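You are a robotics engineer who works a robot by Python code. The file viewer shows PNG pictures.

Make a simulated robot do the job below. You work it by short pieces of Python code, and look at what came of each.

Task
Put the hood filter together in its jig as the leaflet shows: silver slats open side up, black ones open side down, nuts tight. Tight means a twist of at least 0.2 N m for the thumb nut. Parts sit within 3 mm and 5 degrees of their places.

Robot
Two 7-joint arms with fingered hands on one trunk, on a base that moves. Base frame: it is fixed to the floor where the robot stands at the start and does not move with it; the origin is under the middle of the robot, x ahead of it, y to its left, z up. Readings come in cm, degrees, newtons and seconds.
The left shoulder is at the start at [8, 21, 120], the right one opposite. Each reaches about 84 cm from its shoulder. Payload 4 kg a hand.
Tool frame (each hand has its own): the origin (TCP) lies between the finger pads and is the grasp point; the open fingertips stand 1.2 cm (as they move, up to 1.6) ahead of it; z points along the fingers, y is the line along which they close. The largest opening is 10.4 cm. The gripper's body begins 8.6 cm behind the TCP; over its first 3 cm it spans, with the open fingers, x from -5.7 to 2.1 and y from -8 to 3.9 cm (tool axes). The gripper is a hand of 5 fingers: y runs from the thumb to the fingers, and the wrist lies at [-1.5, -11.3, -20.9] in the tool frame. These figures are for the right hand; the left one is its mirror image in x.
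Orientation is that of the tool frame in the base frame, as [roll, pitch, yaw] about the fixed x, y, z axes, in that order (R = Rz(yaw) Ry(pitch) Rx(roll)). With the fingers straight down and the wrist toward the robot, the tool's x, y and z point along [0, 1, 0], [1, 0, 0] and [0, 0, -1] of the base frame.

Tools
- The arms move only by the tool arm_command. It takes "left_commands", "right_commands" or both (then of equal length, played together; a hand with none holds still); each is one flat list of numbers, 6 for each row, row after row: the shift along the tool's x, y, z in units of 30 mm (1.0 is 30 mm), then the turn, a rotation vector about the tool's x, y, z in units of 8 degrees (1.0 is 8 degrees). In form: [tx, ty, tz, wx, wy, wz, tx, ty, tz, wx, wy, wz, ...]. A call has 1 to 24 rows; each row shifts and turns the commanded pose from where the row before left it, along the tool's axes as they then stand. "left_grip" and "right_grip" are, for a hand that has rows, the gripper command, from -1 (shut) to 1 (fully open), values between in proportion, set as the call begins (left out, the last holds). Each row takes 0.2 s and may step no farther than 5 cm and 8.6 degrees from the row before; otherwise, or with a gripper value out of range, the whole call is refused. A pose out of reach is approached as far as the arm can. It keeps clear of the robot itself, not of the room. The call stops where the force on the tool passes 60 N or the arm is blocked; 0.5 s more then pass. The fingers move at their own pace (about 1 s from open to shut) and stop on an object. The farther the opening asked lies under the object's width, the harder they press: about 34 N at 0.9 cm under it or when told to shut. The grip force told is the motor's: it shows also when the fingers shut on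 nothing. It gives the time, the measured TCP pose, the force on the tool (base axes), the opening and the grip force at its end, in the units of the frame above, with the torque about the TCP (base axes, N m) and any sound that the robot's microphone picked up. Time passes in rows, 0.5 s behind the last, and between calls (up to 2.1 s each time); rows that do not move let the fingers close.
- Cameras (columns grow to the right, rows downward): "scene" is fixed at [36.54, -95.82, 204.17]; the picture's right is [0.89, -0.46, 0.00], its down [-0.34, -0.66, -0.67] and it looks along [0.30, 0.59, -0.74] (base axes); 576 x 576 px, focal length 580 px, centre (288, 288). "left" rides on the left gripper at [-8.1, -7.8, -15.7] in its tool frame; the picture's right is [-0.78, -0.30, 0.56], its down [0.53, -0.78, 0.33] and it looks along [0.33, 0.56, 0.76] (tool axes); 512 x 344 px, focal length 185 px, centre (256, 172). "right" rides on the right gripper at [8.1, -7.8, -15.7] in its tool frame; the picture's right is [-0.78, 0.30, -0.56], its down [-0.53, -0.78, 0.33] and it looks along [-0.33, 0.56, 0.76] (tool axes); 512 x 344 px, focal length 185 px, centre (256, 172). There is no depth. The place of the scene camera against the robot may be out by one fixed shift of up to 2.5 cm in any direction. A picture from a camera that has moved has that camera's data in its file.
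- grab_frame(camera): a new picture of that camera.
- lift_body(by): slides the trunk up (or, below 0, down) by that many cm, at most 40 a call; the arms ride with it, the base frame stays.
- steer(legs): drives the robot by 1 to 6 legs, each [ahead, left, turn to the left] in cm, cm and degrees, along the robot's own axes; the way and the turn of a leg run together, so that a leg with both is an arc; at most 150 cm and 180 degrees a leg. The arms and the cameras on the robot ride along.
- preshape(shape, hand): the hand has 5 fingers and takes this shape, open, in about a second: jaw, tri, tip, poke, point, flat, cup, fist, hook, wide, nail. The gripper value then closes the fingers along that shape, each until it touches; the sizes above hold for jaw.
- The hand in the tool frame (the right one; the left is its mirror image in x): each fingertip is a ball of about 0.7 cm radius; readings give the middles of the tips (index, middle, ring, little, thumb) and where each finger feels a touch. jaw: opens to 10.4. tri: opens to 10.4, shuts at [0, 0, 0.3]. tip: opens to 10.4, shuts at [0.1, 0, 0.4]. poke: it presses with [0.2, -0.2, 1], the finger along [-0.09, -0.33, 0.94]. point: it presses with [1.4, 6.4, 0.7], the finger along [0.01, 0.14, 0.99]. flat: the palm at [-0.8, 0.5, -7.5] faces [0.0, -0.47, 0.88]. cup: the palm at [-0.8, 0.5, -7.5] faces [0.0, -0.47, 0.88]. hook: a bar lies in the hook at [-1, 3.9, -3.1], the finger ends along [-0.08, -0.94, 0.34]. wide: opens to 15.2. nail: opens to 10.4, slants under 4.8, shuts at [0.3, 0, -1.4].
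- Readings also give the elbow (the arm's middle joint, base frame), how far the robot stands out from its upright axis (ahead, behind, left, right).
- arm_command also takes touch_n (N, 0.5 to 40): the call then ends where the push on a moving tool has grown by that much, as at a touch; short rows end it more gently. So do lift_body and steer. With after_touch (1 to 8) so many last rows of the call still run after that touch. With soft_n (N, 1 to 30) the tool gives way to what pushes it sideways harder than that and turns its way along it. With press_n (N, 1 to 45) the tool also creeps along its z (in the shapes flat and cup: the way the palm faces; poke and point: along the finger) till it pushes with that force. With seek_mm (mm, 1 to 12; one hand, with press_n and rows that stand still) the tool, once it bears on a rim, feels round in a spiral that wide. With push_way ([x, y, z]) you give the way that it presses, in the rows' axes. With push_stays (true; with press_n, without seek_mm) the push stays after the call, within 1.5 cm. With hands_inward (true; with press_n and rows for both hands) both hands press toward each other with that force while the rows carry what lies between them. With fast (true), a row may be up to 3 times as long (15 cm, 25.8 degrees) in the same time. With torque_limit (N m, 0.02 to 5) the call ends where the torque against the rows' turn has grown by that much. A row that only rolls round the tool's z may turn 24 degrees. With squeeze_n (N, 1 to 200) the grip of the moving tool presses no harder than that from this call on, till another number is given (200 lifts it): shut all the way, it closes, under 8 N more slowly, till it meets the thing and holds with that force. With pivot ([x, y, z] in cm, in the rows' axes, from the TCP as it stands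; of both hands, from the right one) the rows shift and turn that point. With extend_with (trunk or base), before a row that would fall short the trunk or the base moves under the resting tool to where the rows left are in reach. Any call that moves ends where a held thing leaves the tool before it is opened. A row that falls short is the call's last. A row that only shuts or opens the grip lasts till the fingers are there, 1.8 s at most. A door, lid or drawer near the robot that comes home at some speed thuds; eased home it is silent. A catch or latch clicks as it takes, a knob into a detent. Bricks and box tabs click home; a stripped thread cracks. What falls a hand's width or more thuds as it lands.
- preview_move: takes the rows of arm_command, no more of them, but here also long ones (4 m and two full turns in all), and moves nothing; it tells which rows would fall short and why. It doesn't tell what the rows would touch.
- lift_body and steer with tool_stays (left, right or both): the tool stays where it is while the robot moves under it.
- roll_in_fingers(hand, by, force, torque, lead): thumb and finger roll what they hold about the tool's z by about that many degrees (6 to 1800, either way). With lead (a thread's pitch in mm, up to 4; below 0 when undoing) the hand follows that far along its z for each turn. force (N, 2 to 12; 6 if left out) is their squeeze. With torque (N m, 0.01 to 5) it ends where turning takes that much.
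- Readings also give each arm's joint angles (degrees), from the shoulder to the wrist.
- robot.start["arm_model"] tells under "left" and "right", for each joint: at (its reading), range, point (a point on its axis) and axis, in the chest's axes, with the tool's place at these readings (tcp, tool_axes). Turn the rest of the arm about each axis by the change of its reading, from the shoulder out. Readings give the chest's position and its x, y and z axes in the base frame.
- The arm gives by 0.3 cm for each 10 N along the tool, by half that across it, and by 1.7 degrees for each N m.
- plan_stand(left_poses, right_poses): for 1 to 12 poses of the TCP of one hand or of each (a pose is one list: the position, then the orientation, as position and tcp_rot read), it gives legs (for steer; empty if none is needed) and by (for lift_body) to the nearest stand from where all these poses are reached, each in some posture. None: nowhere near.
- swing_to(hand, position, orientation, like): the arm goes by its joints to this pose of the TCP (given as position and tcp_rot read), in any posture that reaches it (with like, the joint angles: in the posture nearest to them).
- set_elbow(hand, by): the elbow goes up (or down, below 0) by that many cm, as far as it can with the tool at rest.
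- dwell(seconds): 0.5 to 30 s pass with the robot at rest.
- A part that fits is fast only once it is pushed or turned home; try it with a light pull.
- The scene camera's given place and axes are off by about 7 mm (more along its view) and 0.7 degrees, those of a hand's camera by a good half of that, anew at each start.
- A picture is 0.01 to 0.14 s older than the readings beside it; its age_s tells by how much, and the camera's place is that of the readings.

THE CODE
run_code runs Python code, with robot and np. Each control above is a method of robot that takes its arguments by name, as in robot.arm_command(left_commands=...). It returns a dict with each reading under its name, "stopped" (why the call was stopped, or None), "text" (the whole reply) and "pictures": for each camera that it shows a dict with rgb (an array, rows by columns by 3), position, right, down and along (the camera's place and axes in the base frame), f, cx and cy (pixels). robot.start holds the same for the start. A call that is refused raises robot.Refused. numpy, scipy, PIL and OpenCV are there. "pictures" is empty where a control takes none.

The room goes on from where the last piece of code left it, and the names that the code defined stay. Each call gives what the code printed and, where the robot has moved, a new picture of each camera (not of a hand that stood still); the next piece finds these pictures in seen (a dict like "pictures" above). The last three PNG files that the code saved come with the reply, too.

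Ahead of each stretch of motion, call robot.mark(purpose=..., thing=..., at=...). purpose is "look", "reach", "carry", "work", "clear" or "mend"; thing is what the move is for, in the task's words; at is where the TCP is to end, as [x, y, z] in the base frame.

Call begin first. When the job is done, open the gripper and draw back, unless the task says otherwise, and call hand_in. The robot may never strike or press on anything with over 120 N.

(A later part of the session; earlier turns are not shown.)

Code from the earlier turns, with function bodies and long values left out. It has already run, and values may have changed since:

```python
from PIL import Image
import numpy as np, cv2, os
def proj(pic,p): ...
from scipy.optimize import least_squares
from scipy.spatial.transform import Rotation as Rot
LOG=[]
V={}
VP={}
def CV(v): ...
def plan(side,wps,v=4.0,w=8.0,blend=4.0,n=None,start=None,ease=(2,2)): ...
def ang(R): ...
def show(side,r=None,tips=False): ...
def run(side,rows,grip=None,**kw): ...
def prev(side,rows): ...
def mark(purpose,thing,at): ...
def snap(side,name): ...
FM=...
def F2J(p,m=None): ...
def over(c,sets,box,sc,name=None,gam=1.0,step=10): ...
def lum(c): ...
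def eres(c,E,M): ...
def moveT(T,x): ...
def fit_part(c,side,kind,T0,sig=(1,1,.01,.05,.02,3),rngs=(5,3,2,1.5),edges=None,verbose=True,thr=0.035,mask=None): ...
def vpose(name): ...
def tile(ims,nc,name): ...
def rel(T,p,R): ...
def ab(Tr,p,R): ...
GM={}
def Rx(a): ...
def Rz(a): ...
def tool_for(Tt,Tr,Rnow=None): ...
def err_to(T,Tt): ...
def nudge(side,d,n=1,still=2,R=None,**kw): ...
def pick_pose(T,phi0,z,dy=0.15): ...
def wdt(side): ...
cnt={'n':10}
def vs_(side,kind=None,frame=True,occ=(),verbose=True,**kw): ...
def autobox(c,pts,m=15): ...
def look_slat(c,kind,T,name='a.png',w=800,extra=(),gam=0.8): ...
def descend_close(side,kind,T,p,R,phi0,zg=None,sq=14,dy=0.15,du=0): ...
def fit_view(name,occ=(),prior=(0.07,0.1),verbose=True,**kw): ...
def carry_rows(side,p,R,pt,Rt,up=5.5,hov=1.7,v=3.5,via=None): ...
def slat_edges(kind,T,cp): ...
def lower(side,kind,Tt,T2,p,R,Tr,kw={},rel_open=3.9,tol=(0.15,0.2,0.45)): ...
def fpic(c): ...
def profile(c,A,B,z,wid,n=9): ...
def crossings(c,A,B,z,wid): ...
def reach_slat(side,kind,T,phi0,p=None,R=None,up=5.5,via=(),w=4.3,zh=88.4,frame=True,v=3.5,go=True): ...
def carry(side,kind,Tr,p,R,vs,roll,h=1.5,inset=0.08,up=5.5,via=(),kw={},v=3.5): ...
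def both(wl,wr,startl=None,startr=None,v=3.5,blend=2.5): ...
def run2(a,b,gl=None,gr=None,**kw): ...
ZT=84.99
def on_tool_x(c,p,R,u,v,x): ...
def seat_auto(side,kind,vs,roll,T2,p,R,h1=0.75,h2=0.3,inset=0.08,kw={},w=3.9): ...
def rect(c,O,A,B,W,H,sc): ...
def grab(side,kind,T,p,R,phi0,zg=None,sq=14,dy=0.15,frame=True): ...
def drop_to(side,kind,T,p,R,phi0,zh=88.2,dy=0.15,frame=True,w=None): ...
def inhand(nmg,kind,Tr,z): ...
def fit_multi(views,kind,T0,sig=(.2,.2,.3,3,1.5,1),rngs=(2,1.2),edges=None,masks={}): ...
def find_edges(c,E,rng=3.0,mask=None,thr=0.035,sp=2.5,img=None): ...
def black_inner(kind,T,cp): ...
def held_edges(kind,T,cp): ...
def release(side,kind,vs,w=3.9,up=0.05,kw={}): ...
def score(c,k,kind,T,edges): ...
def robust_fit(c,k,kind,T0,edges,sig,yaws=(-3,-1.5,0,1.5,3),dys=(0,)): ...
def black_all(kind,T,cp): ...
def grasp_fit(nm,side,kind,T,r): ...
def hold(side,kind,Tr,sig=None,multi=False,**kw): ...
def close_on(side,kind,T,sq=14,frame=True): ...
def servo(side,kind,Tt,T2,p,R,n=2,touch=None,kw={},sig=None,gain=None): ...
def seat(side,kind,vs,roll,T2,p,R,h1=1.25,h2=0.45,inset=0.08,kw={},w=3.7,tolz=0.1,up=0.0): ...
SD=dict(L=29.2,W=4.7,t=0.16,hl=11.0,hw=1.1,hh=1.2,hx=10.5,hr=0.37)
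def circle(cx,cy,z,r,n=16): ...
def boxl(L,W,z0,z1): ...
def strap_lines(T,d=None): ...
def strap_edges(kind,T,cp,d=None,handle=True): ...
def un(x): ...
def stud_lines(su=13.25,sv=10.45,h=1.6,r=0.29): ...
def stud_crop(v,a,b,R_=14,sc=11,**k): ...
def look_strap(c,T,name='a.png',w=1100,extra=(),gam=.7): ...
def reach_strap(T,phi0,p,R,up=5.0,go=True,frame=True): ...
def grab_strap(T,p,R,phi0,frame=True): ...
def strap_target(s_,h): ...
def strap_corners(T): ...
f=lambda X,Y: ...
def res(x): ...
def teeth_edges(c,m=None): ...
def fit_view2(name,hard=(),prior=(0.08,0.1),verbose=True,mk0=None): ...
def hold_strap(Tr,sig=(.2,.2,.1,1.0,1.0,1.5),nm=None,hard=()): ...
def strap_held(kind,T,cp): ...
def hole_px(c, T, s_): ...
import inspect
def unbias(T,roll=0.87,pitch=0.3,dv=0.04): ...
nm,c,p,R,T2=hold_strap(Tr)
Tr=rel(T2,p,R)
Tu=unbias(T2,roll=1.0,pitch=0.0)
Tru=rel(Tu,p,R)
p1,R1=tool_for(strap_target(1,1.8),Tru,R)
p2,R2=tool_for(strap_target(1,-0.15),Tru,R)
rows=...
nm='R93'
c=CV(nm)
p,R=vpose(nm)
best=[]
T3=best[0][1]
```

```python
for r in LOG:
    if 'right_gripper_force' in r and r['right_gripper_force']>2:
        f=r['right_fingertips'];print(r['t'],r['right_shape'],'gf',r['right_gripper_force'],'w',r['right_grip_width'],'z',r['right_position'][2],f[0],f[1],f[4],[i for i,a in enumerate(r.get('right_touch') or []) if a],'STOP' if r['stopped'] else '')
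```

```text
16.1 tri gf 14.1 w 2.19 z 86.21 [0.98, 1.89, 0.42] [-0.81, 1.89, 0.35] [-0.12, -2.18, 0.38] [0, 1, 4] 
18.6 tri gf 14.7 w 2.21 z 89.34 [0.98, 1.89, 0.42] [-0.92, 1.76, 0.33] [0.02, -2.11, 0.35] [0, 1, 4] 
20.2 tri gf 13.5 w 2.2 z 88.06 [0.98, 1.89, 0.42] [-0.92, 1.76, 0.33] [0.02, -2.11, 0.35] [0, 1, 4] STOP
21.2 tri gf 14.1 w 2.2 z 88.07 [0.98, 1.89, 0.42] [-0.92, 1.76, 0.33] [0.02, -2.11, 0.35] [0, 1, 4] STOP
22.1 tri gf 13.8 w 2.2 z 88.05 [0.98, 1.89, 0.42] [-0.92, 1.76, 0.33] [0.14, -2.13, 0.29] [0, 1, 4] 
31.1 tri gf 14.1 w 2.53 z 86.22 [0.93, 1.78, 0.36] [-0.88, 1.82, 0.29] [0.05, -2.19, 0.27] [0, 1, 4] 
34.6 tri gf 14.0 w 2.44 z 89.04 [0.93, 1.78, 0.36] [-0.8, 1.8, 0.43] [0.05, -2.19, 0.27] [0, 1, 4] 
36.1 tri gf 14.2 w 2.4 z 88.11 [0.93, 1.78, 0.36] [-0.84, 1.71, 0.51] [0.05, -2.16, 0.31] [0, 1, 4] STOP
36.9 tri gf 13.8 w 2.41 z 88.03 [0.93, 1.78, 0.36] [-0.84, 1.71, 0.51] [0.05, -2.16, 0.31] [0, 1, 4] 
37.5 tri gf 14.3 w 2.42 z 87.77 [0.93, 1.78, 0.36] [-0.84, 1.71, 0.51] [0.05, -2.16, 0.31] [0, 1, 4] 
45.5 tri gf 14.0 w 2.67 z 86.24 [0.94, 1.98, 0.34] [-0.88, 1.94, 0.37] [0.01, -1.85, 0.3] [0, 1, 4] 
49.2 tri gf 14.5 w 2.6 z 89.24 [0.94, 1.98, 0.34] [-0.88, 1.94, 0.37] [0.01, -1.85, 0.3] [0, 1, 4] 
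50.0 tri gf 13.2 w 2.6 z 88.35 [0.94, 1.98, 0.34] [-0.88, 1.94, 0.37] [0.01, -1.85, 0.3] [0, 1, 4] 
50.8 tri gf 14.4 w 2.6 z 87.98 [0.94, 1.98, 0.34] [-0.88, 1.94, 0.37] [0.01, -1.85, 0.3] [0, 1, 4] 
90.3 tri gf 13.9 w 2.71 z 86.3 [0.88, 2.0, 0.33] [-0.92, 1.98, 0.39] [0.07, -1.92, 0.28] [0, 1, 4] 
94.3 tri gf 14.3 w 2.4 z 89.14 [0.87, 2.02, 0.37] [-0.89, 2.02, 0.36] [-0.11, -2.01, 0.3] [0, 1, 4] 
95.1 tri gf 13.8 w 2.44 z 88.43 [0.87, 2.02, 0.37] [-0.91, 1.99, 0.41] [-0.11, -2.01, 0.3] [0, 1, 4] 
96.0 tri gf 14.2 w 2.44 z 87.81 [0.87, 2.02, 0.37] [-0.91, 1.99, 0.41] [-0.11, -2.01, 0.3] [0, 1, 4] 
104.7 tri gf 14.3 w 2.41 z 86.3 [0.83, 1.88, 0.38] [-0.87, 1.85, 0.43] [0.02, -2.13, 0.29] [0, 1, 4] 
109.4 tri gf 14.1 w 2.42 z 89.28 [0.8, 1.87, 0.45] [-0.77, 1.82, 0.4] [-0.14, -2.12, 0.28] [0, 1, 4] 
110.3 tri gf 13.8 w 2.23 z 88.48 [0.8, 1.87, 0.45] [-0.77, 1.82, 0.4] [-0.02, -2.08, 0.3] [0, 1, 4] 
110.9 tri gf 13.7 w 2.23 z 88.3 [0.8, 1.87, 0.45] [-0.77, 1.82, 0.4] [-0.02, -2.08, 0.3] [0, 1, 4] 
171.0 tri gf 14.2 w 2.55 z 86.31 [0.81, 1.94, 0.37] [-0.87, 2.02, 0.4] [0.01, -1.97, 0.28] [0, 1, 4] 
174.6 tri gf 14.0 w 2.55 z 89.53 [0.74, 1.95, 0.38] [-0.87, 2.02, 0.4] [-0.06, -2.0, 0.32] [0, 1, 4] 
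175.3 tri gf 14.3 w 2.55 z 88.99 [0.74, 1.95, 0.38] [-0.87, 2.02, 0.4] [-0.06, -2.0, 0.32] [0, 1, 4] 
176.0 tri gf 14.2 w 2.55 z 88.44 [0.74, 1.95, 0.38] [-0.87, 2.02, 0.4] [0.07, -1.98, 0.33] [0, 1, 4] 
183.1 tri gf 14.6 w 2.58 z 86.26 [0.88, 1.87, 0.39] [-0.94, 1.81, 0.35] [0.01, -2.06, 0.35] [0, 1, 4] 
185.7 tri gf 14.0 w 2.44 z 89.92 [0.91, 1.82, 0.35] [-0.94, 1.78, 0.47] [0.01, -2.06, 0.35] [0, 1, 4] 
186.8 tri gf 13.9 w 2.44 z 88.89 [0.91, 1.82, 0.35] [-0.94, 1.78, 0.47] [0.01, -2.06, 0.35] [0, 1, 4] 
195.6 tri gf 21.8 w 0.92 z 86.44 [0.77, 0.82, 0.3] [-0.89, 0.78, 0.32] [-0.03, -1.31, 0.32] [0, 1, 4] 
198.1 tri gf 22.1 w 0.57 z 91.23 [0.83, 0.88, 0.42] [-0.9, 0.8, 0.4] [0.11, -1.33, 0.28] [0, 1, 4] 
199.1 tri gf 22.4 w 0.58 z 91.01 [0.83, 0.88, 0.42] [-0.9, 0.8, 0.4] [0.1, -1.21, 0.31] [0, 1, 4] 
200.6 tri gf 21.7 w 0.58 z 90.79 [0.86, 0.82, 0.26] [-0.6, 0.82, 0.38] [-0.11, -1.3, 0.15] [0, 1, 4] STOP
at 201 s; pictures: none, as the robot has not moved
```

```python
def strap_target2(s_,hl,hr):
    # heights of the left (+v) and right (-v) hole over the bar
    T=strap_target(s_,(hl+hr)/2);return T[0],Rx(np.degrees(np.arcsin((hl-hr)/21)))@T[1]
def hold_strap2(Tr,yaws=(0,-1.5,1.5,-3,3,-5,5,-7,7,-9,9),nm=None,hard=(),s_=1,sig=(.25,.25,.12,1.0,1.0,1.5)):
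    import io,contextlib
    if nm is None:cnt['n']+=1;nm='R'+str(cnt['n']);snap('right',nm)
    VP.pop(nm,None);p,R=vpose(nm);c=CV(nm)
    with contextlib.redirect_stdout(io.StringIO()):T2,sc=robust_fit(c,'R','strap',ab(Tr,p,R),strap_held,sig,yaws=yaws)
    Tr2=rel(T2,p,R);c=fit_view2(nm,hard=[strap_corners(T2)]+list(hard),verbose=1);p,R=vpose(nm);T2=ab(Tr2,p,R)
    print('score',sc,'in hand',Tr2[0],Rot.from_matrix(Tr2[1]).as_euler('xyz',degrees=True),'tool',p,ang(R))
    print('err',err_to(T2,strap_target(s_,0)))
    H={}
    for k in(1,-1):
        try:h_=hole_px(c,T2,k)
        except Exception:h_=np.array([0,0,0])
        P=T2[0]+T2[1]@[k*10.5+h_[0],h_[1],0];P0=T2[0]+T2[1]@[k*10.5,0,0];sg=1 if P[1]>0 else -1;S=F2J([s_*13.2,sg*10.5,FM['H']]);H[sg]=P-S
        print('hole',sg,'px',h_,'rel stud (u,v,h)',P-S,'model',P0-S)
    look_strap(c,T2,'a.png',1100,extra=[(stud_lines(13.2,10.5),(0,255,0))])
    return nm,c,p,R,T2,Tr2,H
print(Rx(10)@[0,1,0])
nm,c,p,R,T2,Tr,H=hold_strap2(rel(T3,*vpose('R93')),yaws=(0,),nm='R93')
Tu=(T2[0]+[0,0.1,0],Rot.from_rotvec(np.radians([0,-0.6,0])).as_matrix()@T2[1]);Tru=rel(Tu,p,R)
pt,Rt=tool_for(strap_target2(1,1.95,2.85),Tru,R);print(p,ang(R),'->',pt,ang(Rt))
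rows=plan('right',[(pt,Rt)],v=0.4,w=2,start=(p,R),ease=(1,2));print(len(rows),prev('right',rows)[:30])
```

```text
[0.   0.98 0.17]
R93 view corr [-0.01  0.04 -0.02  0.14 -0.05  0.07] sd [0.04 0.03 0.02] n 211 mad 0.27 teeth [(0, 5, -0.69), (1, 8, 0.1), (2, 2, -0.2)]
score 262.5021407416845 in hand [-0.21 -0.28  1.41] [-178.11    1.15   -4.28] tool [13.05  0.11 90.87] [ 3.19 -0.94 -0.42]
err (array([ 0.02, -0.25,  1.87]), array([0.61, 1.02, 7.6 ]))
hole 1 px [0.12 0.01 0.39] rel stud (u,v,h) [-1.39 -0.22  2.  ] model [-1.36 -0.34  2.  ]
hole -1 px [0.09 0.04 0.36] rel stud (u,v,h) [ 1.37 -0.08  1.75] model [ 1.41 -0.16  1.75]
[13.05  0.11 90.87] [ 3.19 -0.94 -0.42] -> [13.03  0.3  91.39] [-4.34 -1.56 -3.43]
6 every row is in reach
right fi
at 201 s; pictures: scene, a.png
```

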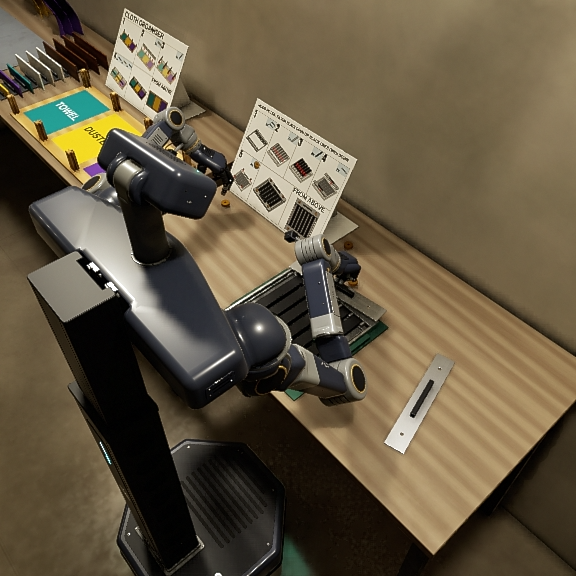

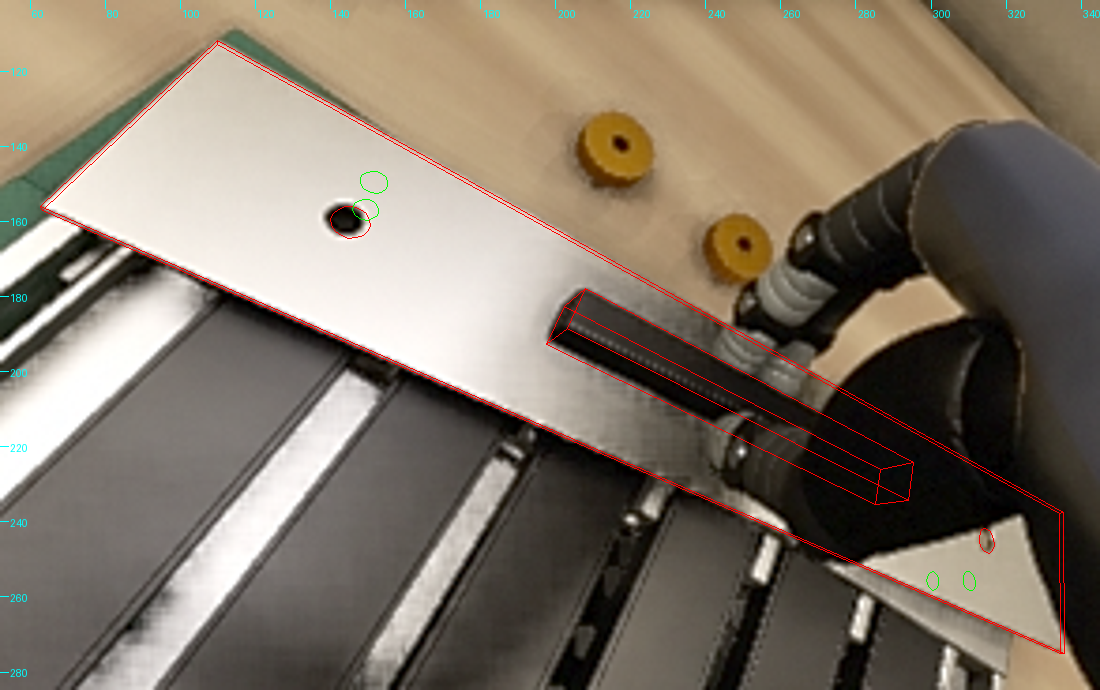

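```python
mark('mend','strap',pt)
r=run('right',rows,squeeze_n=14);show('right',tips=True)
nm,c,p,R,T2,Tr,H=hold_strap2(Tr)
```

```text
right t 202.2 p [13.01  0.23 91.36] phi,tilt [-3.99 -1.3  -3.8 ] F [-0.27 -0.24 -1.7 ] T [-0.04 -0.02  0.01] w 0.68 gf 13.6 stop: None
   q [1.3, 46.4, -54.9, 89.5, 4.0, -97.8, 54.5] elbow [-10.33 -23.79  98.32] chest [-38.7    0.13 120.04]
   tips [[0.82, 0.85, 0.35], [-0.8, 0.81, 0.44], [-2.49, -0.39, -6.58], [-3.72, -0.54, -7.09], [-0.21, -1.33, 0.29]]
    {'right_touch': [[0.8, 0.35, 0.44], [-0.78, 0.42, 0.33], None, None, [-0.16, -0.83, 0.31]], "right joints allow a turn about the tool's z of": [40.0, -170.0]}
R94 view corr [ 0.02  0.03  0.03  0.11 -0.04  0.01] sd [0.03 0.03 0.02] n 290 mad 0.18 teeth [(0, 41, -0.16), (1, 40, -0.3), (2, 14, -0.34)]
score 252.59943369894634 in hand [-0.22 -0.33  1.34] [-177.72    1.03    1.25] tool [13.02  0.29 91.28] [-4.15 -1.36 -3.7 ]
err (array([-0.08, -0.11,  2.37]), array([-2.59,  0.97, -5.37]))
hole 1 px [0.1  0.01 0.38] rel stud (u,v,h) [ 0.89 -0.08  1.89] model [ 0.89 -0.17  1.89]
hole -1 px [ 0.26 -0.01  0.39] rel stud (u,v,h) [-1.02  0.2   2.84] model [-1.06 -0.06  2.86]
at 202 s; pictures: scene, right, a.png
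```

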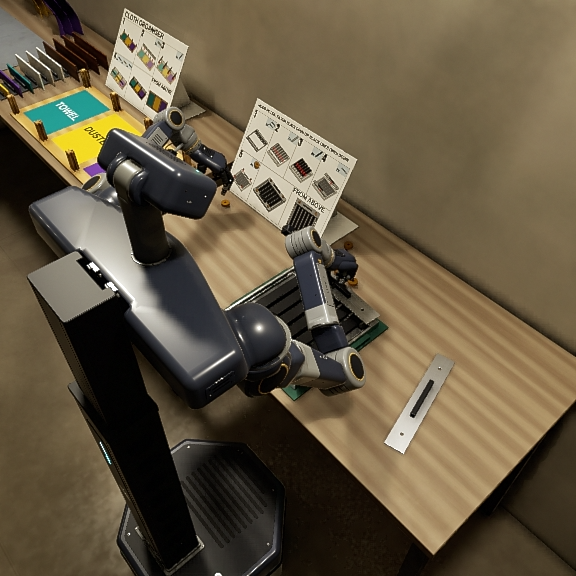

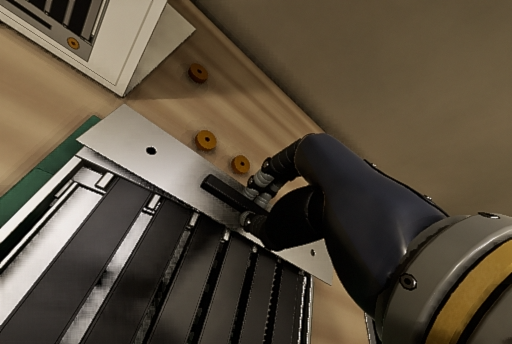

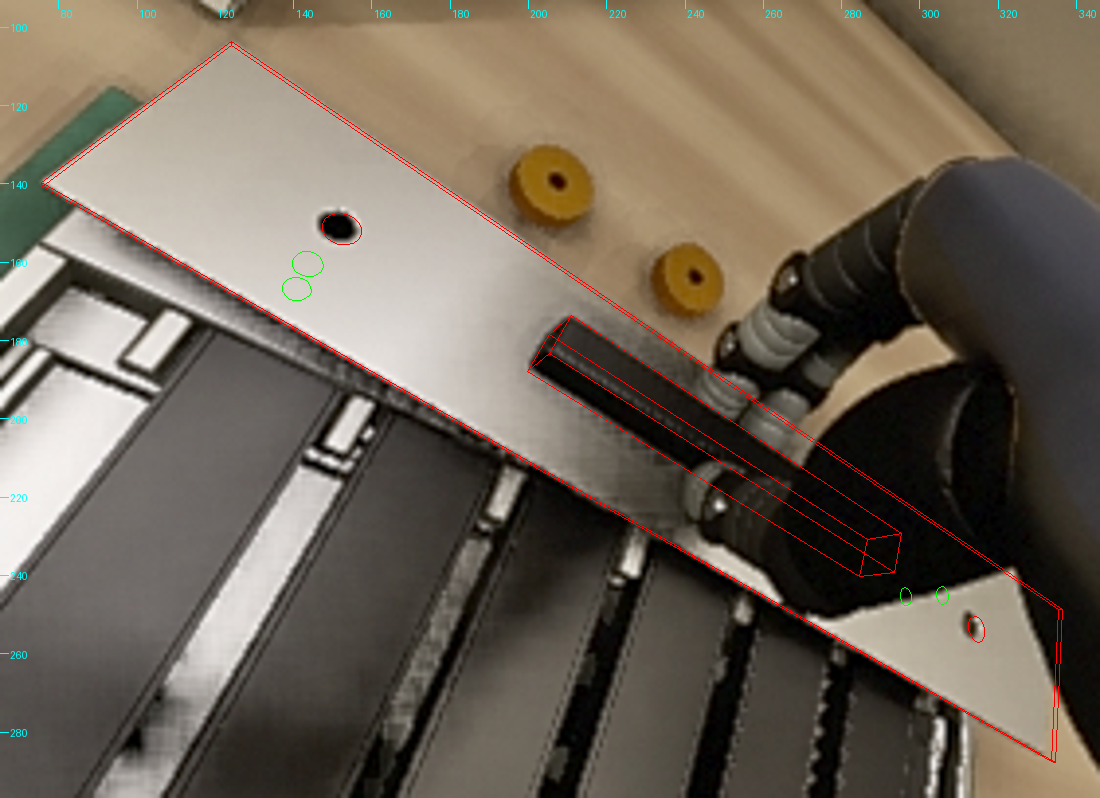

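```python
def fixT(T2,H,droll=-0.6):
    # model pose shifted so that its left hole is the one seen
    P0=T2[0]+T2[1]@[10.5*np.sign(T2[1][1,0]),0,0];return T2,P0
Tu=(T2[0]+[0,0.1,0],Rot.from_rotvec(np.radians([0,-0.6,0])).as_matrix()@T2[1]);Tru=rel(Tu,p,R)
pt,Rt=tool_for(strap_target2(1,1.9,2.8),Tru,R);print(p,ang(R),'->',pt,ang(Rt))
rows=plan('right',[(pt,Rt)],v=0.4,w=1.6,start=(p,R),ease=(1,2));print(len(rows))
mark('mend','strap',pt)
r=run('right',rows);show('right',tips=True)
nm,c,p,R,T2,Tr,H=hold_strap2(Tr)
```

```text
[13.02  0.29 91.28] [-4.15 -1.36 -3.7 ] -> [13.08  0.33 91.26] [ 1.23 -1.61 -3.58]
5
right t 203.5 p [13.12  0.21 91.29] phi,tilt [ 1.14 -1.7  -4.  ] F [ 0.36 -0.61 -0.6 ] T [ 0.06 -0.02  0.  ] w 0.67 gf 13.7 stop: None
   q [3.5, 45.6, -55.6, 91.1, 5.5, -94.7, 49.8] elbow [-10.89 -24.52  98.18] chest [-38.7    0.13 120.04]
   tips [[0.82, 0.85, 0.35], [-0.69, 0.75, 0.31], [-2.49, -0.39, -6.58], [-3.72, -0.54, -7.09], [0.19, -1.34, 0.34]]
    {'right_touch': [[0.91, 0.33, 0.42], [-0.71, 0.34, 0.33], None, None, [0.05, -0.9, 0.32]], "right joints allow a turn about the tool's z of": [40.0, -170.0]}
R95 view corr [-0.08  0.05 -0.1   0.16  0.05 -0.02] sd [0.03 0.03 0.02] n 234 mad 0.11 teeth [(0, 41, -0.11), (1, 40, -0.41), (2, 14, -0.06)]
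score 247.34526676748726 in hand [-0.18 -0.37  1.28] [-177.81    1.15    2.7 ] tool [13.07  0.34 91.27] [ 1.05 -1.71 -3.88]
err (array([-0.04, -0.06,  2.41]), array([-2.63,  0.34, -1.62]))
hole 1 px [0.12 0.   0.38] rel stud (u,v,h) [0.25 0.04 1.92] model [ 0.25 -0.08  1.93]
hole -1 px [0.31 0.   0.38] rel stud (u,v,h) [-0.33  0.26  2.88] model [-0.34 -0.05  2.89]
at 204 s; pictures: scene, right, a.png
```

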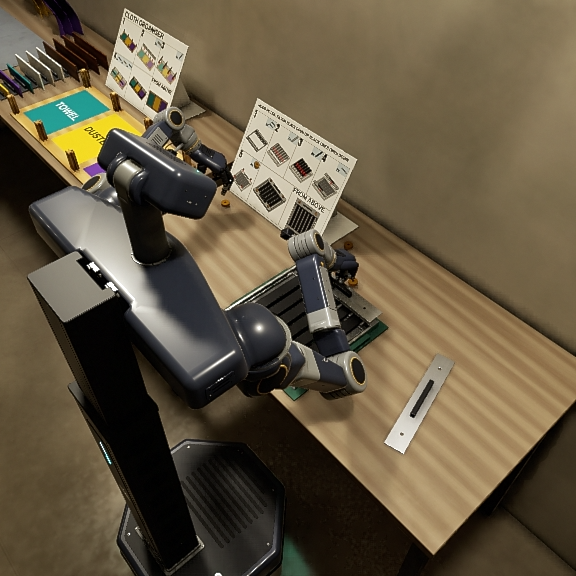

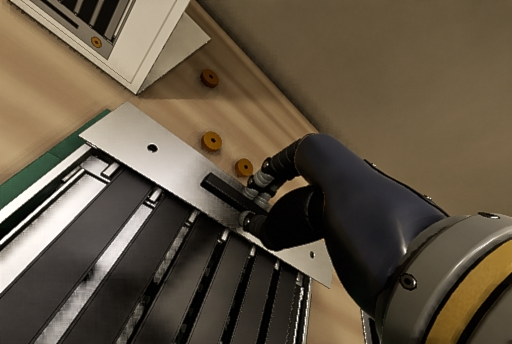

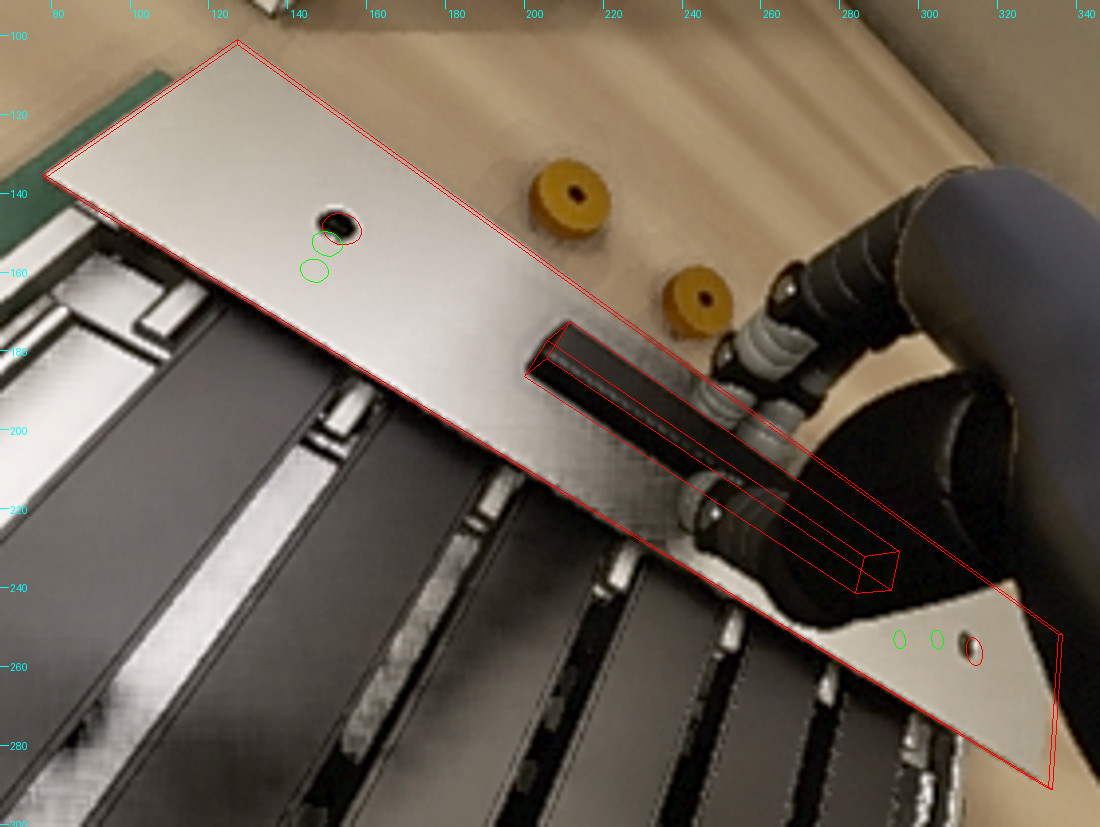

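```python
def strap_meas(c,T,handle=True):
    E=strap_edges('strap',T,c['position'],handle=handle);M=find_edges(c,E,1.5,GM['R'],0.035,sp=1.5);hp={}
    for k in(1,-1):
        try:
            h_=hole_px(c,T,k);h_=hole_px(c,(T[0]+T[1]@[h_[0],h_[1],0],T[1]),k)+[h_[0],h_[1],0]
            if .3<h_[2]<.46:hp[k]=proj(c,T[0]+T[1]@[k*10.5+h_[0],h_[1],SD['t']])
        except Exception as e:pass
    return M,hp
def strap_fit(c,T0,sig=(.3,.3,.3,2,2,2),off=None,usehole=(1,-1),handle=True,verbose=True):
    x=np.zeros(6);off=off or {}
    for it in range(3):
        M,hp=strap_meas(c,moveT(T0,x),handle);ks=np.array([m[0] for m in M]);o=np.array([off.get(int(k),0) for k in ks])
        def parts(x):
            T=moveT(T0,x);e=eres(c,strap_edges('strap',T,c['position'],handle=handle),M)-o
            return e,{k:proj(c,T[0]+T[1]@[k*10.5,0,SD['t']])-hp[k]-off.get('h%d'%k,0) for k in hp if k in usehole}
        def res(x):
            e,h=parts(x);e=np.sign(e)*np.sqrt(np.log1p((e/.4)**2))*.4
            return np.concatenate([e/0.8,x/np.array(sig)]+[v/0.15 for v in h.values()])
        so=least_squares(res,x,x_scale=np.array(sig));x=so.x
    e,h=parts(x);T=moveT(T0,x);med={int(k):round(float(np.median(e[ks==k])),2) for k in sorted(set(ks)) if (ks==k).sum()>4}
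    if verbose:print('   sd',np.sqrt(np.diag(np.linalg.inv(so.jac.T@so.jac))),'edges',med,'holes',h)
    return T,med,h
c89=CV('R89');p89,R89=vpose('R89');T0=(np.array([*(p89+R89@[0,-.25,1.45])[:2],ZT]),None)
Tg=ab((np.array([0,-.25,1.45]),Rot.from_euler('xyz',[180,0,0],degrees=True).as_matrix()),p89,R89)
yaw=np.degrees(np.arctan2(Tg[1][1,0],Tg[1][0,0]));Tg=(np.array([Tg[0][0],Tg[0][1],ZT]),Rz(yaw))
Tg,_=robust_fit(c89,'R','strap',Tg,strap_held,(.5,.5,.01,.02,.02,2),yaws=(0,-2,2))
Tg,med,h=strap_fit(c89,Tg,sig=(.3,.3,.005,.02,.02,2));print(Tg[0],p89,rel(Tg,p89,R89)[0],Rot.from_matrix(rel(Tg,p89,R89)[1]).as_euler('xyz',degrees=True))
SOFF=dict(med);SOFF.update({'h%d'%k:v for k,v in h.items()})
Trg=rel(Tg,p89,R89)
for n_,yw in(('R90',4.7),('R91',3.3),('R93',-4.3),('R94',1.25),('R95',2.7)):
    c_=CV(n_);p_,R_=vpose(n_);e0=Rot.from_matrix(Trg[1]).as_euler('xyz',degrees=True)
    T0=ab((Trg[0],Rot.from_euler('xyz',[e0[0],e0[1],yw],degrees=True).as_matrix()),p_,R_)
    import io,contextlib
    with contextlib.redirect_stdout(io.StringIO()):T1,_=robust_fit(c_,'R','strap',T0,strap_held,(.3,.3,.1,1,1,1.5),yaws=(0,-1,1),dys=(0,.15,-.15))
    T1,_,_=strap_fit(c_,T1,off=SOFF,usehole=(1,-1) if n_ not in('R91','R93') else ((1,) if n_=='R93' else (-1,)));t=rel(T1,p_,R_)
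    print(n_,'in hand',t[0],Rot.from_matrix(t[1]).as_euler('xyz',degrees=True),'holes',[T1[0]+T1[1]@[k*10.5,0,0]-F2J([13.2,k*10.5,FM['H']]) for k in(1,-1)])
```

```text
strap at [27.61 -9.44 84.99] rpy [-0.  -0.  89.6] d [-0.  0.  0. -0. -0.  0.] edges [(0, 81, 0.11, 0.12), (2, 154, 0.01, 0.13), (3, 40, -0.01, 0.14)]
  score 255 (0, 0)
   sd [0.01 0.01 0.   0.02 0.02 0.04] edges {0: 0.09, 2: -0.0, 3: -0.24, 4: 0.33, 6: -0.55, 7: -0.47} holes {1: array([0.63, 0.18]), -1: array([-0.6 , -0.41])}
[27.6  -9.42 85.  ] [27.8  -9.31 86.56] [-0.11 -0.2   1.56] [-179.93   -0.07   -0.24]
   sd [0.01 0.01 0.02 0.3  0.13 0.06] edges {0: -0.02, 1: 0.57, 2: 0.12, 3: -0.01, 4: 0.12, 6: -0.19, 7: 0.1} holes {1: array([-0.1 ,  0.12]), -1: array([0.09, 0.03])}
R90 in hand [ 0.03 -0.2   1.59] [-178.53    1.25    4.61] holes [array([0.75, 0.21, 2.34]), array([-1.13,  0.3 ,  1.84])]
   sd [0.02 0.01 0.02 0.36 0.2  0.09] edges {0: 0.01, 2: 0.1, 3: -0.04, 4: 0.17, 6: -0.21, 7: 0.05} holes {-1: array([0.04, 0.07])}
R91 in hand [ 0.01 -0.19  1.61] [-178.23    1.6     2.97] holes [array([-0.18, -0.08,  1.92]), array([ 0.45, -0.08,  1.74])]
   sd [0.01 0.02 0.06 0.33 0.29 0.1 ] edges {0: -0.01, 2: 0.04, 3: -0.03, 4: -0.02, 6: -0.07, 7: 0.06} holes {1: array([-0.03,  0.17])}
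R93 in hand [-0.11 -0.25  1.49] [-179.13    0.68   -4.14] holes [array([-1.31, -0.24,  1.83]), array([ 1.41, -0.07,  1.75])]
   sd [0.01 0.01 0.02 0.33 0.13 0.06] edges {0: -0.05, 2: 0.09, 3: 0.06, 4: 0.03, 6: -0.07, 7: 0.11} holes {1: array([-0.1 ,  0.13]), -1: array([-0.01,  0.11])}
R94 in hand [-0.14 -0.23  1.58] [-178.64    1.49    1.07] holes [array([ 0.97, -0.11,  1.73]), array([-0.91, -0.01,  2.53])]
   sd [0.01 0.01 0.02 0.32 0.13 0.06] edges {0: -0.03, 1: 0.12, 2: 0.11, 3: -0.02, 4: 0.06, 6: -0.13, 7: 0.04} holes {1: array([-0.09,  0.15]), -1: array([0.04, 0.04])}
R95 in hand [-0.07 -0.24  1.57] [-179.1     1.55    2.53] holes [array([0.36, 0.02, 1.71]), array([-0.16,  0.04,  2.53])]
at 204 s; pictures: none, as the robot has not moved
```

```python
def hold3(Tr,s_=1,nm=None,hard=(),usehole=(1,-1),yaws=(0,-1.5,1.5,-3,3,-5,5,-7,7,-9,9)):
    import io,contextlib
    if nm is None:cnt['n']+=1;nm='R'+str(cnt['n']);snap('right',nm)
    VP.pop(nm,None);p,R=vpose(nm);c=CV(nm)
    with contextlib.redirect_stdout(io.StringIO()):T1,sc=robust_fit(c,'R','strap',ab(Tr,p,R),strap_held,(.25,.25,.1,1,1,1.5),yaws=yaws)
    T1,_,_=strap_fit(c,T1,off=SOFF,usehole=usehole);Tr2=rel(T1,p,R)
    c=fit_view2(nm,hard=[strap_corners(T1)]+list(hard),verbose=1);p,R=vpose(nm);T2=ab(Tr2,p,R)
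    print('score %.0f'%sc,'in hand',Tr2[0],Rot.from_matrix(Tr2[1]).as_euler('xyz',degrees=True),'tool',p,ang(R),'err',err_to(T2,strap_target(s_,0)))
    H={}
    for k in(1,-1):
        P=T2[0]+T2[1]@[k*10.5,0,0];sg=1 if P[1]>0 else -1;H[sg]=P-F2J([s_*13.2,sg*10.5,FM['H']])
    print('holes rel. studs (u,v,h): left',H[1],'right',H[-1])
    L=[(strap_lines(T2),(255,0,0)),(stud_lines(13.2,10.5),(0,255,0))];ims=[]
    for sg in(1,-1):
        q=proj(c,F2J([s_*13.2,sg*10.5,FM['H']+1.5])).astype(int);b=(q[0]-14,q[1]-14,q[0]+14,q[1]+14);ims+=[over(c,[],b,14,gam=.7),over(c,L,b,14,gam=.7)]
    tile(ims,4,'b.png');look_strap(c,T2,'a.png',1000,extra=L[1:])
    return nm,c,p,R,T2,Tr2,H
def hole_move(dl,dr,p,R,T):
    # rigid move of the strap that shifts its left hole by dl and its right hole by dr
    dl,dr=np.array(dl,float),np.array(dr,float);d=(dl+dr)/2
    Rm=Rot.from_rotvec([(dl[2]-dr[2])/21,0,-(dl[0]-dr[0])/21]).as_matrix()
    return T[0]+d+Rm@(p-T[0]),Rm@R
p,R=vpose('R95');Tr=t;T2=ab(Tr,p,R)
pt,Rt=hole_move([-0.33,-0.03,0],[0.2,-0.03,0],p,R,T2);print(p,ang(R),pt,ang(Rt))
rows=plan('right',[(pt,Rt)],v=0.2,w=0.7,start=(p,R),ease=(1,1));print(len(rows))
mark('carry','strap',pt-[0,0,2.1])
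r=run('right',rows);show('right',tips=True)
nm,c,p,R,T2,Tr,H=hold3(Tr,usehole=(-1,))
```

```text
[13.07  0.34 91.27] [ 1.05 -1.71 -3.88] [13.    0.31 91.27] [ 2.5  -1.71 -3.88]
3
right t 204.3 p [12.94  0.2  91.34] phi,tilt [ 2.72 -1.5  -3.8 ] F [ 1.03 -1.2  -0.9 ] T [0.02 0.   0.  ] w 0.67 gf 13.7 stop: None
   q [4.0, 45.4, -55.7, 91.5, 6.2, -94.1, 48.4] elbow [-10.98 -24.4   98.16] chest [-38.7    0.13 120.04]
   tips [[0.82, 0.85, 0.35], [-0.69, 0.75, 0.31], [-2.49, -0.39, -6.58], [-3.72, -0.54, -7.09], [0.19, -1.34, 0.34]]
    {'right_touch': [[0.84, 0.35, 0.34], [-0.69, 0.3, 0.19], None, None, [0.08, -0.95, 0.37]], "right joints allow a turn about the tool's z of": [120.0, -170.0]}
   sd [0.02 0.01 0.02 0.35 0.18 0.08] edges {0: 0.0, 1: 0.23, 2: 0.09, 3: 0.02, 4: 0.09, 6: -0.21, 7: 0.03} holes {-1: array([0.08, 0.05])}
R96 view corr [-0.05  0.09  0.01  0.11  0.01  0.09] sd [0.03 0.03 0.02] n 263 mad 0.15 teeth [(0, 39, -0.33), (1, 38, -0.29), (2, 14, -0.06)]
score 259 in hand [-0.03 -0.24  1.57] [-179.4     1.58    4.46] tool [12.96  0.36 91.27] [ 2.56 -1.58 -3.7 ] err (array([-0.02,  0.09,  2.12]), array([-2.01, -1.23, -1.82]))
holes rel. studs (u,v,h): left [0.32 0.07 1.75] right [-0.35  0.1   2.48]
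at 204 s; pictures: scene, b.png, a.png
```

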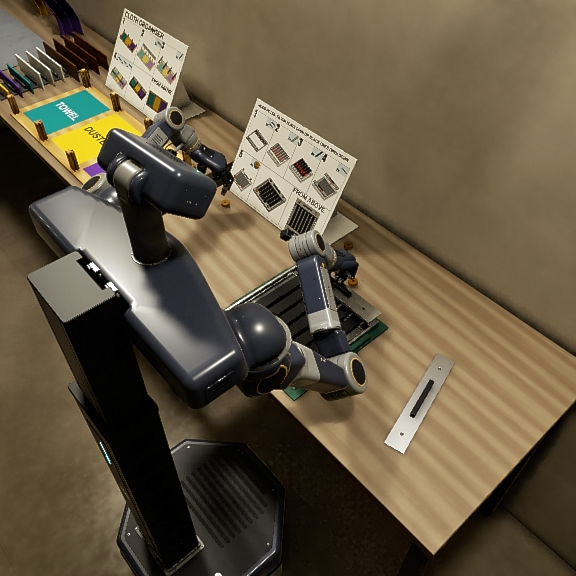

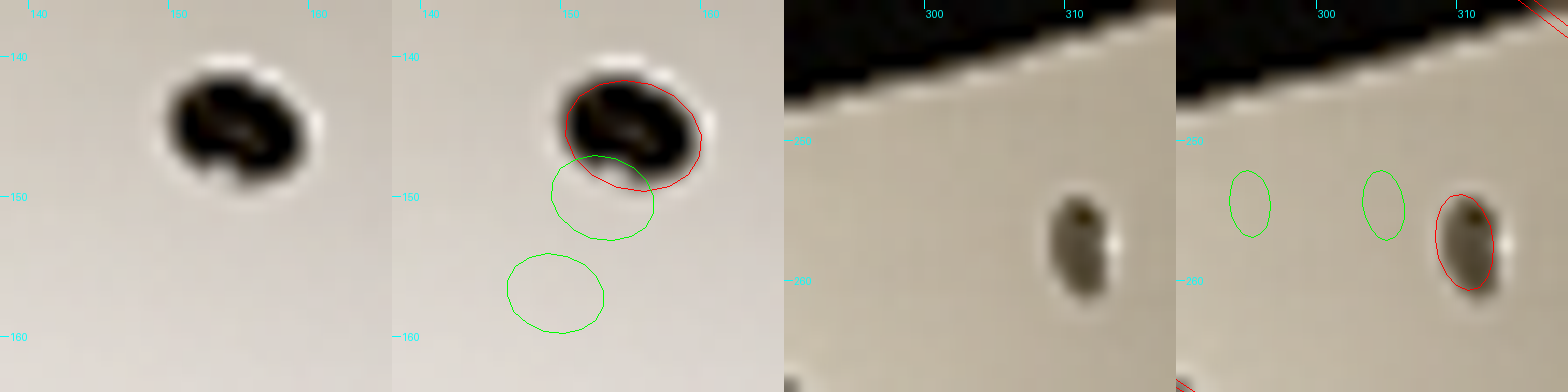

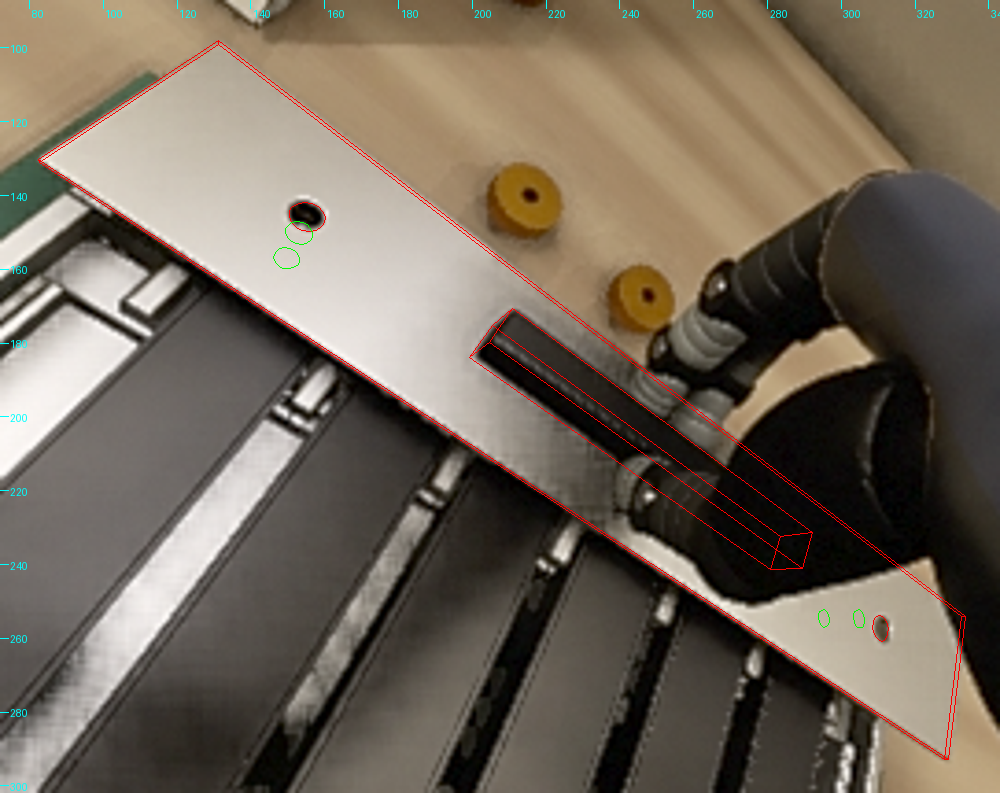

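```python
pt,Rt=hole_move([-0.36,-0.07,0],[0.33,-0.07,0],p,R,T2);print(p,ang(R),pt,ang(Rt))
rows=plan('right',[(pt,Rt)],v=0.2,w=0.7,start=(p,R),ease=(1,1));print(len(rows))
r=run('right',np.vstack([rows,np.zeros((2,6))]));show('right',tips=True)
nm,c,p,R,T2,Tr,H=hold3(Tr,usehole=(-1,))
```

```text
[12.96  0.36 91.27] [ 2.56 -1.58 -3.7 ] [12.94  0.3  91.27] [ 4.45 -1.58 -3.7 ]
4
right t 205.8 p [13.02  0.21 91.36] phi,tilt [ 4.34 -1.9  -3.7 ] F [ 0.43 -0.32 -1.3 ] T [ 0.04 -0.01  0.01] w 0.66 gf 13.7 stop: None
   q [5.0, 45.1, -55.8, 92.2, 7.0, -93.0, 46.6] elbow [-11.26 -24.93  97.71] chest [-38.7    0.14 120.04]
   tips [[0.82, 0.85, 0.35], [-0.7, 0.72, 0.31], [-2.49, -0.39, -6.58], [-3.72, -0.54, -7.09], [0.09, -1.43, 0.43]]
    {'left_mean force': [0.09, -0.36, 0.35], 'right_mean force': [0.11, 0.04, -1.33], 'right_touch': [[0.91, 0.44, 0.34], [-0.79, 0.33, 0.32], None, None, [0.07, -0.8, 0.28]], "right joints allow a turn about the tool's z of": [50.0, -170.0]}
   sd [0.06 0.01 0.02 0.52 0.41 0.17] edges {0: -0.02, 1: -0.84, 2: -0.05, 3: 0.07, 4: -0.55, 6: -0.25} holes {-1: array([-0.02, -0.17])}
R97 view corr [-0.1   0.03 -0.12  0.06  0.07  0.03] sd [0.04 0.03 0.02] n 244 mad 0.13 teeth [(0, 36, -0.39), (1, 35, -0.35), (2, 13, -0.09)]
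score 243 in hand [ 0.42 -0.38  1.21] [-177.7    -1.69    4.8 ] tool [12.99  0.25 91.37] [ 4.26 -1.71 -3.51] err (array([-0.16,  0.44,  2.54]), array([-5.03,  0.33, -0.61]))
holes rel. studs (u,v,h): left [-0.05  0.4   1.62] right [-0.27  0.48  3.46]
at 206 s; pictures: scene, b.png, a.png
```

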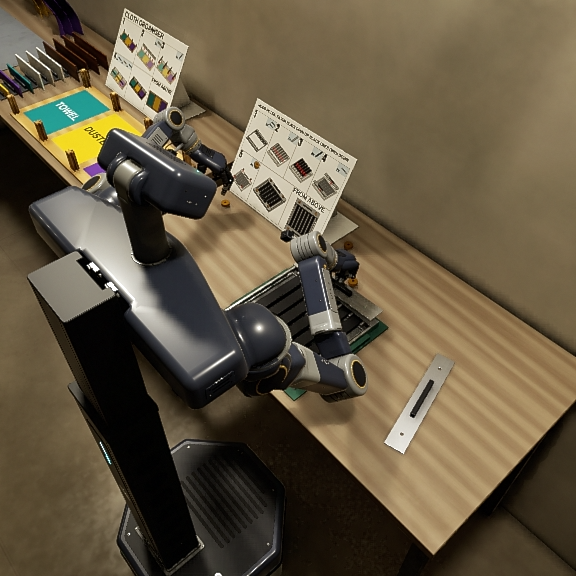

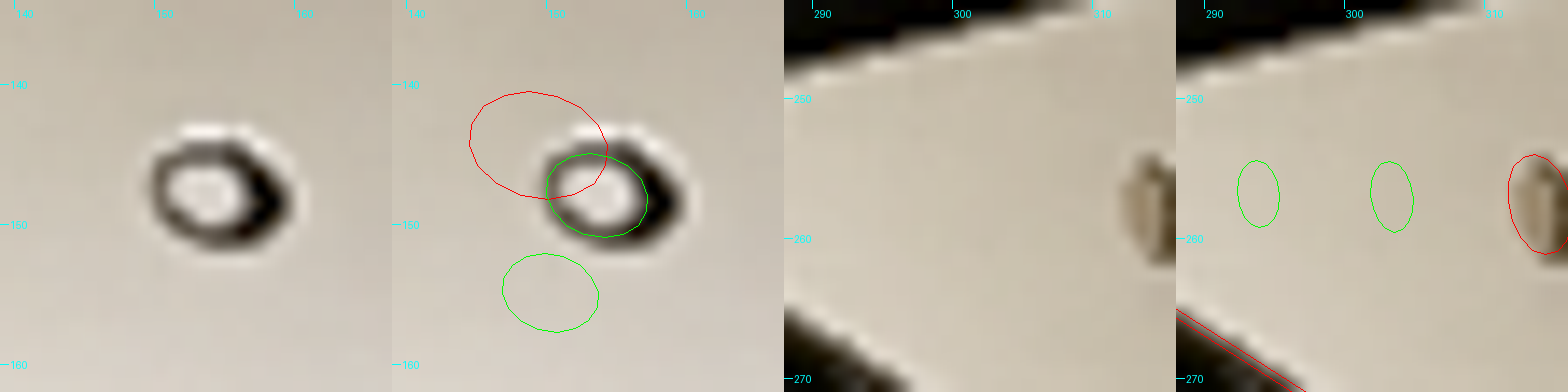

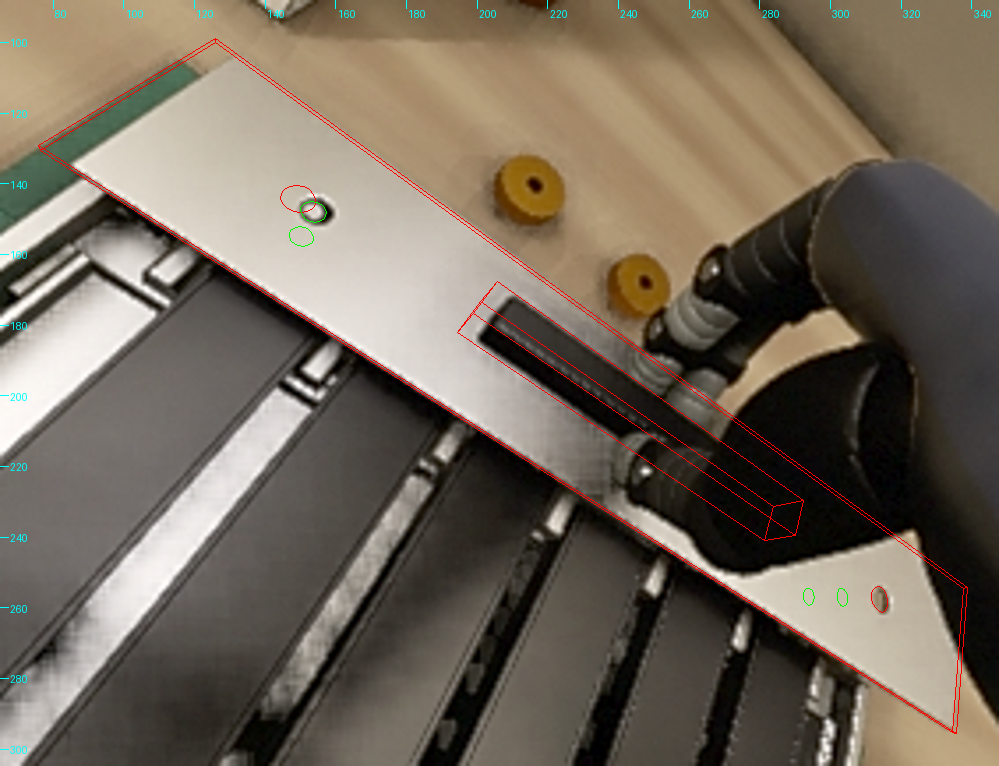

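```python
def hold4(Tr,s_=1,nm=None,hard=(),usehole=(-1,),yaws=(0,-2,2,-4,4),pits=(0,-1.5,1.5,-3,3),dxs=(0,)):
    import io,contextlib
    if nm is None:cnt['n']+=1;nm='R'+str(cnt['n']);snap('right',nm)
    VP.pop(nm,None);p,R=vpose(nm);c=CV(nm);best=None
    with contextlib.redirect_stdout(io.StringIO()):
        for pi in pits:
            for dx in dxs:
                T1,sc=robust_fit(c,'R','strap',moveT(ab(Tr,p,R),np.array([dx,0,0,0,pi,0])),strap_held,(.25,.25,.08,1,1,1.5),yaws=yaws)
                sc2=sc-(0 if not best else 1)
                if best is None or sc2>best[0]:best=(sc,T1)
    Tr1=rel(best[1],p,R)
    return hold3(Tr1,s_,nm,hard,usehole,yaws=(0,))
Tr0=(np.array([-0.05,-0.24,1.57]),Rot.from_euler('xyz',[-179.2,1.0,4.0],degrees=True).as_matrix())
nm,c,p,R,T2,Tr,H=hold4(Tr0,nm='R97')
```

```text
sd [0.03 0.01 0.02 0.35 0.19 0.08] edges {0: 0.03, 1: 0.3, 2: 0.08, 3: 0.0, 4: 0.05, 6: -0.3, 7: 0.1} holes {-1: array([ 0.11, -0.03])}
R97 view corr [-0.11  0.01 -0.1   0.11  0.04  0.09] sd [0.04 0.03 0.02] n 275 mad 0.19 teeth [(0, 37, -0.43), (1, 35, -0.34), (2, 13, -0.11)]
score 260 in hand [-0.08 -0.25  1.57] [-179.34   -1.2     4.57] tool [12.99  0.25 91.38] [ 4.31 -1.74 -3.46] err (array([ 0.02, -0.07,  2.24]), array([-4.51, -1.34, -0.24]))
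holes rel. studs (u,v,h): left [ 0.07 -0.11  1.41] right [-0.03 -0.04  3.06]
at 206 s; pictures: b.png, a.png
```

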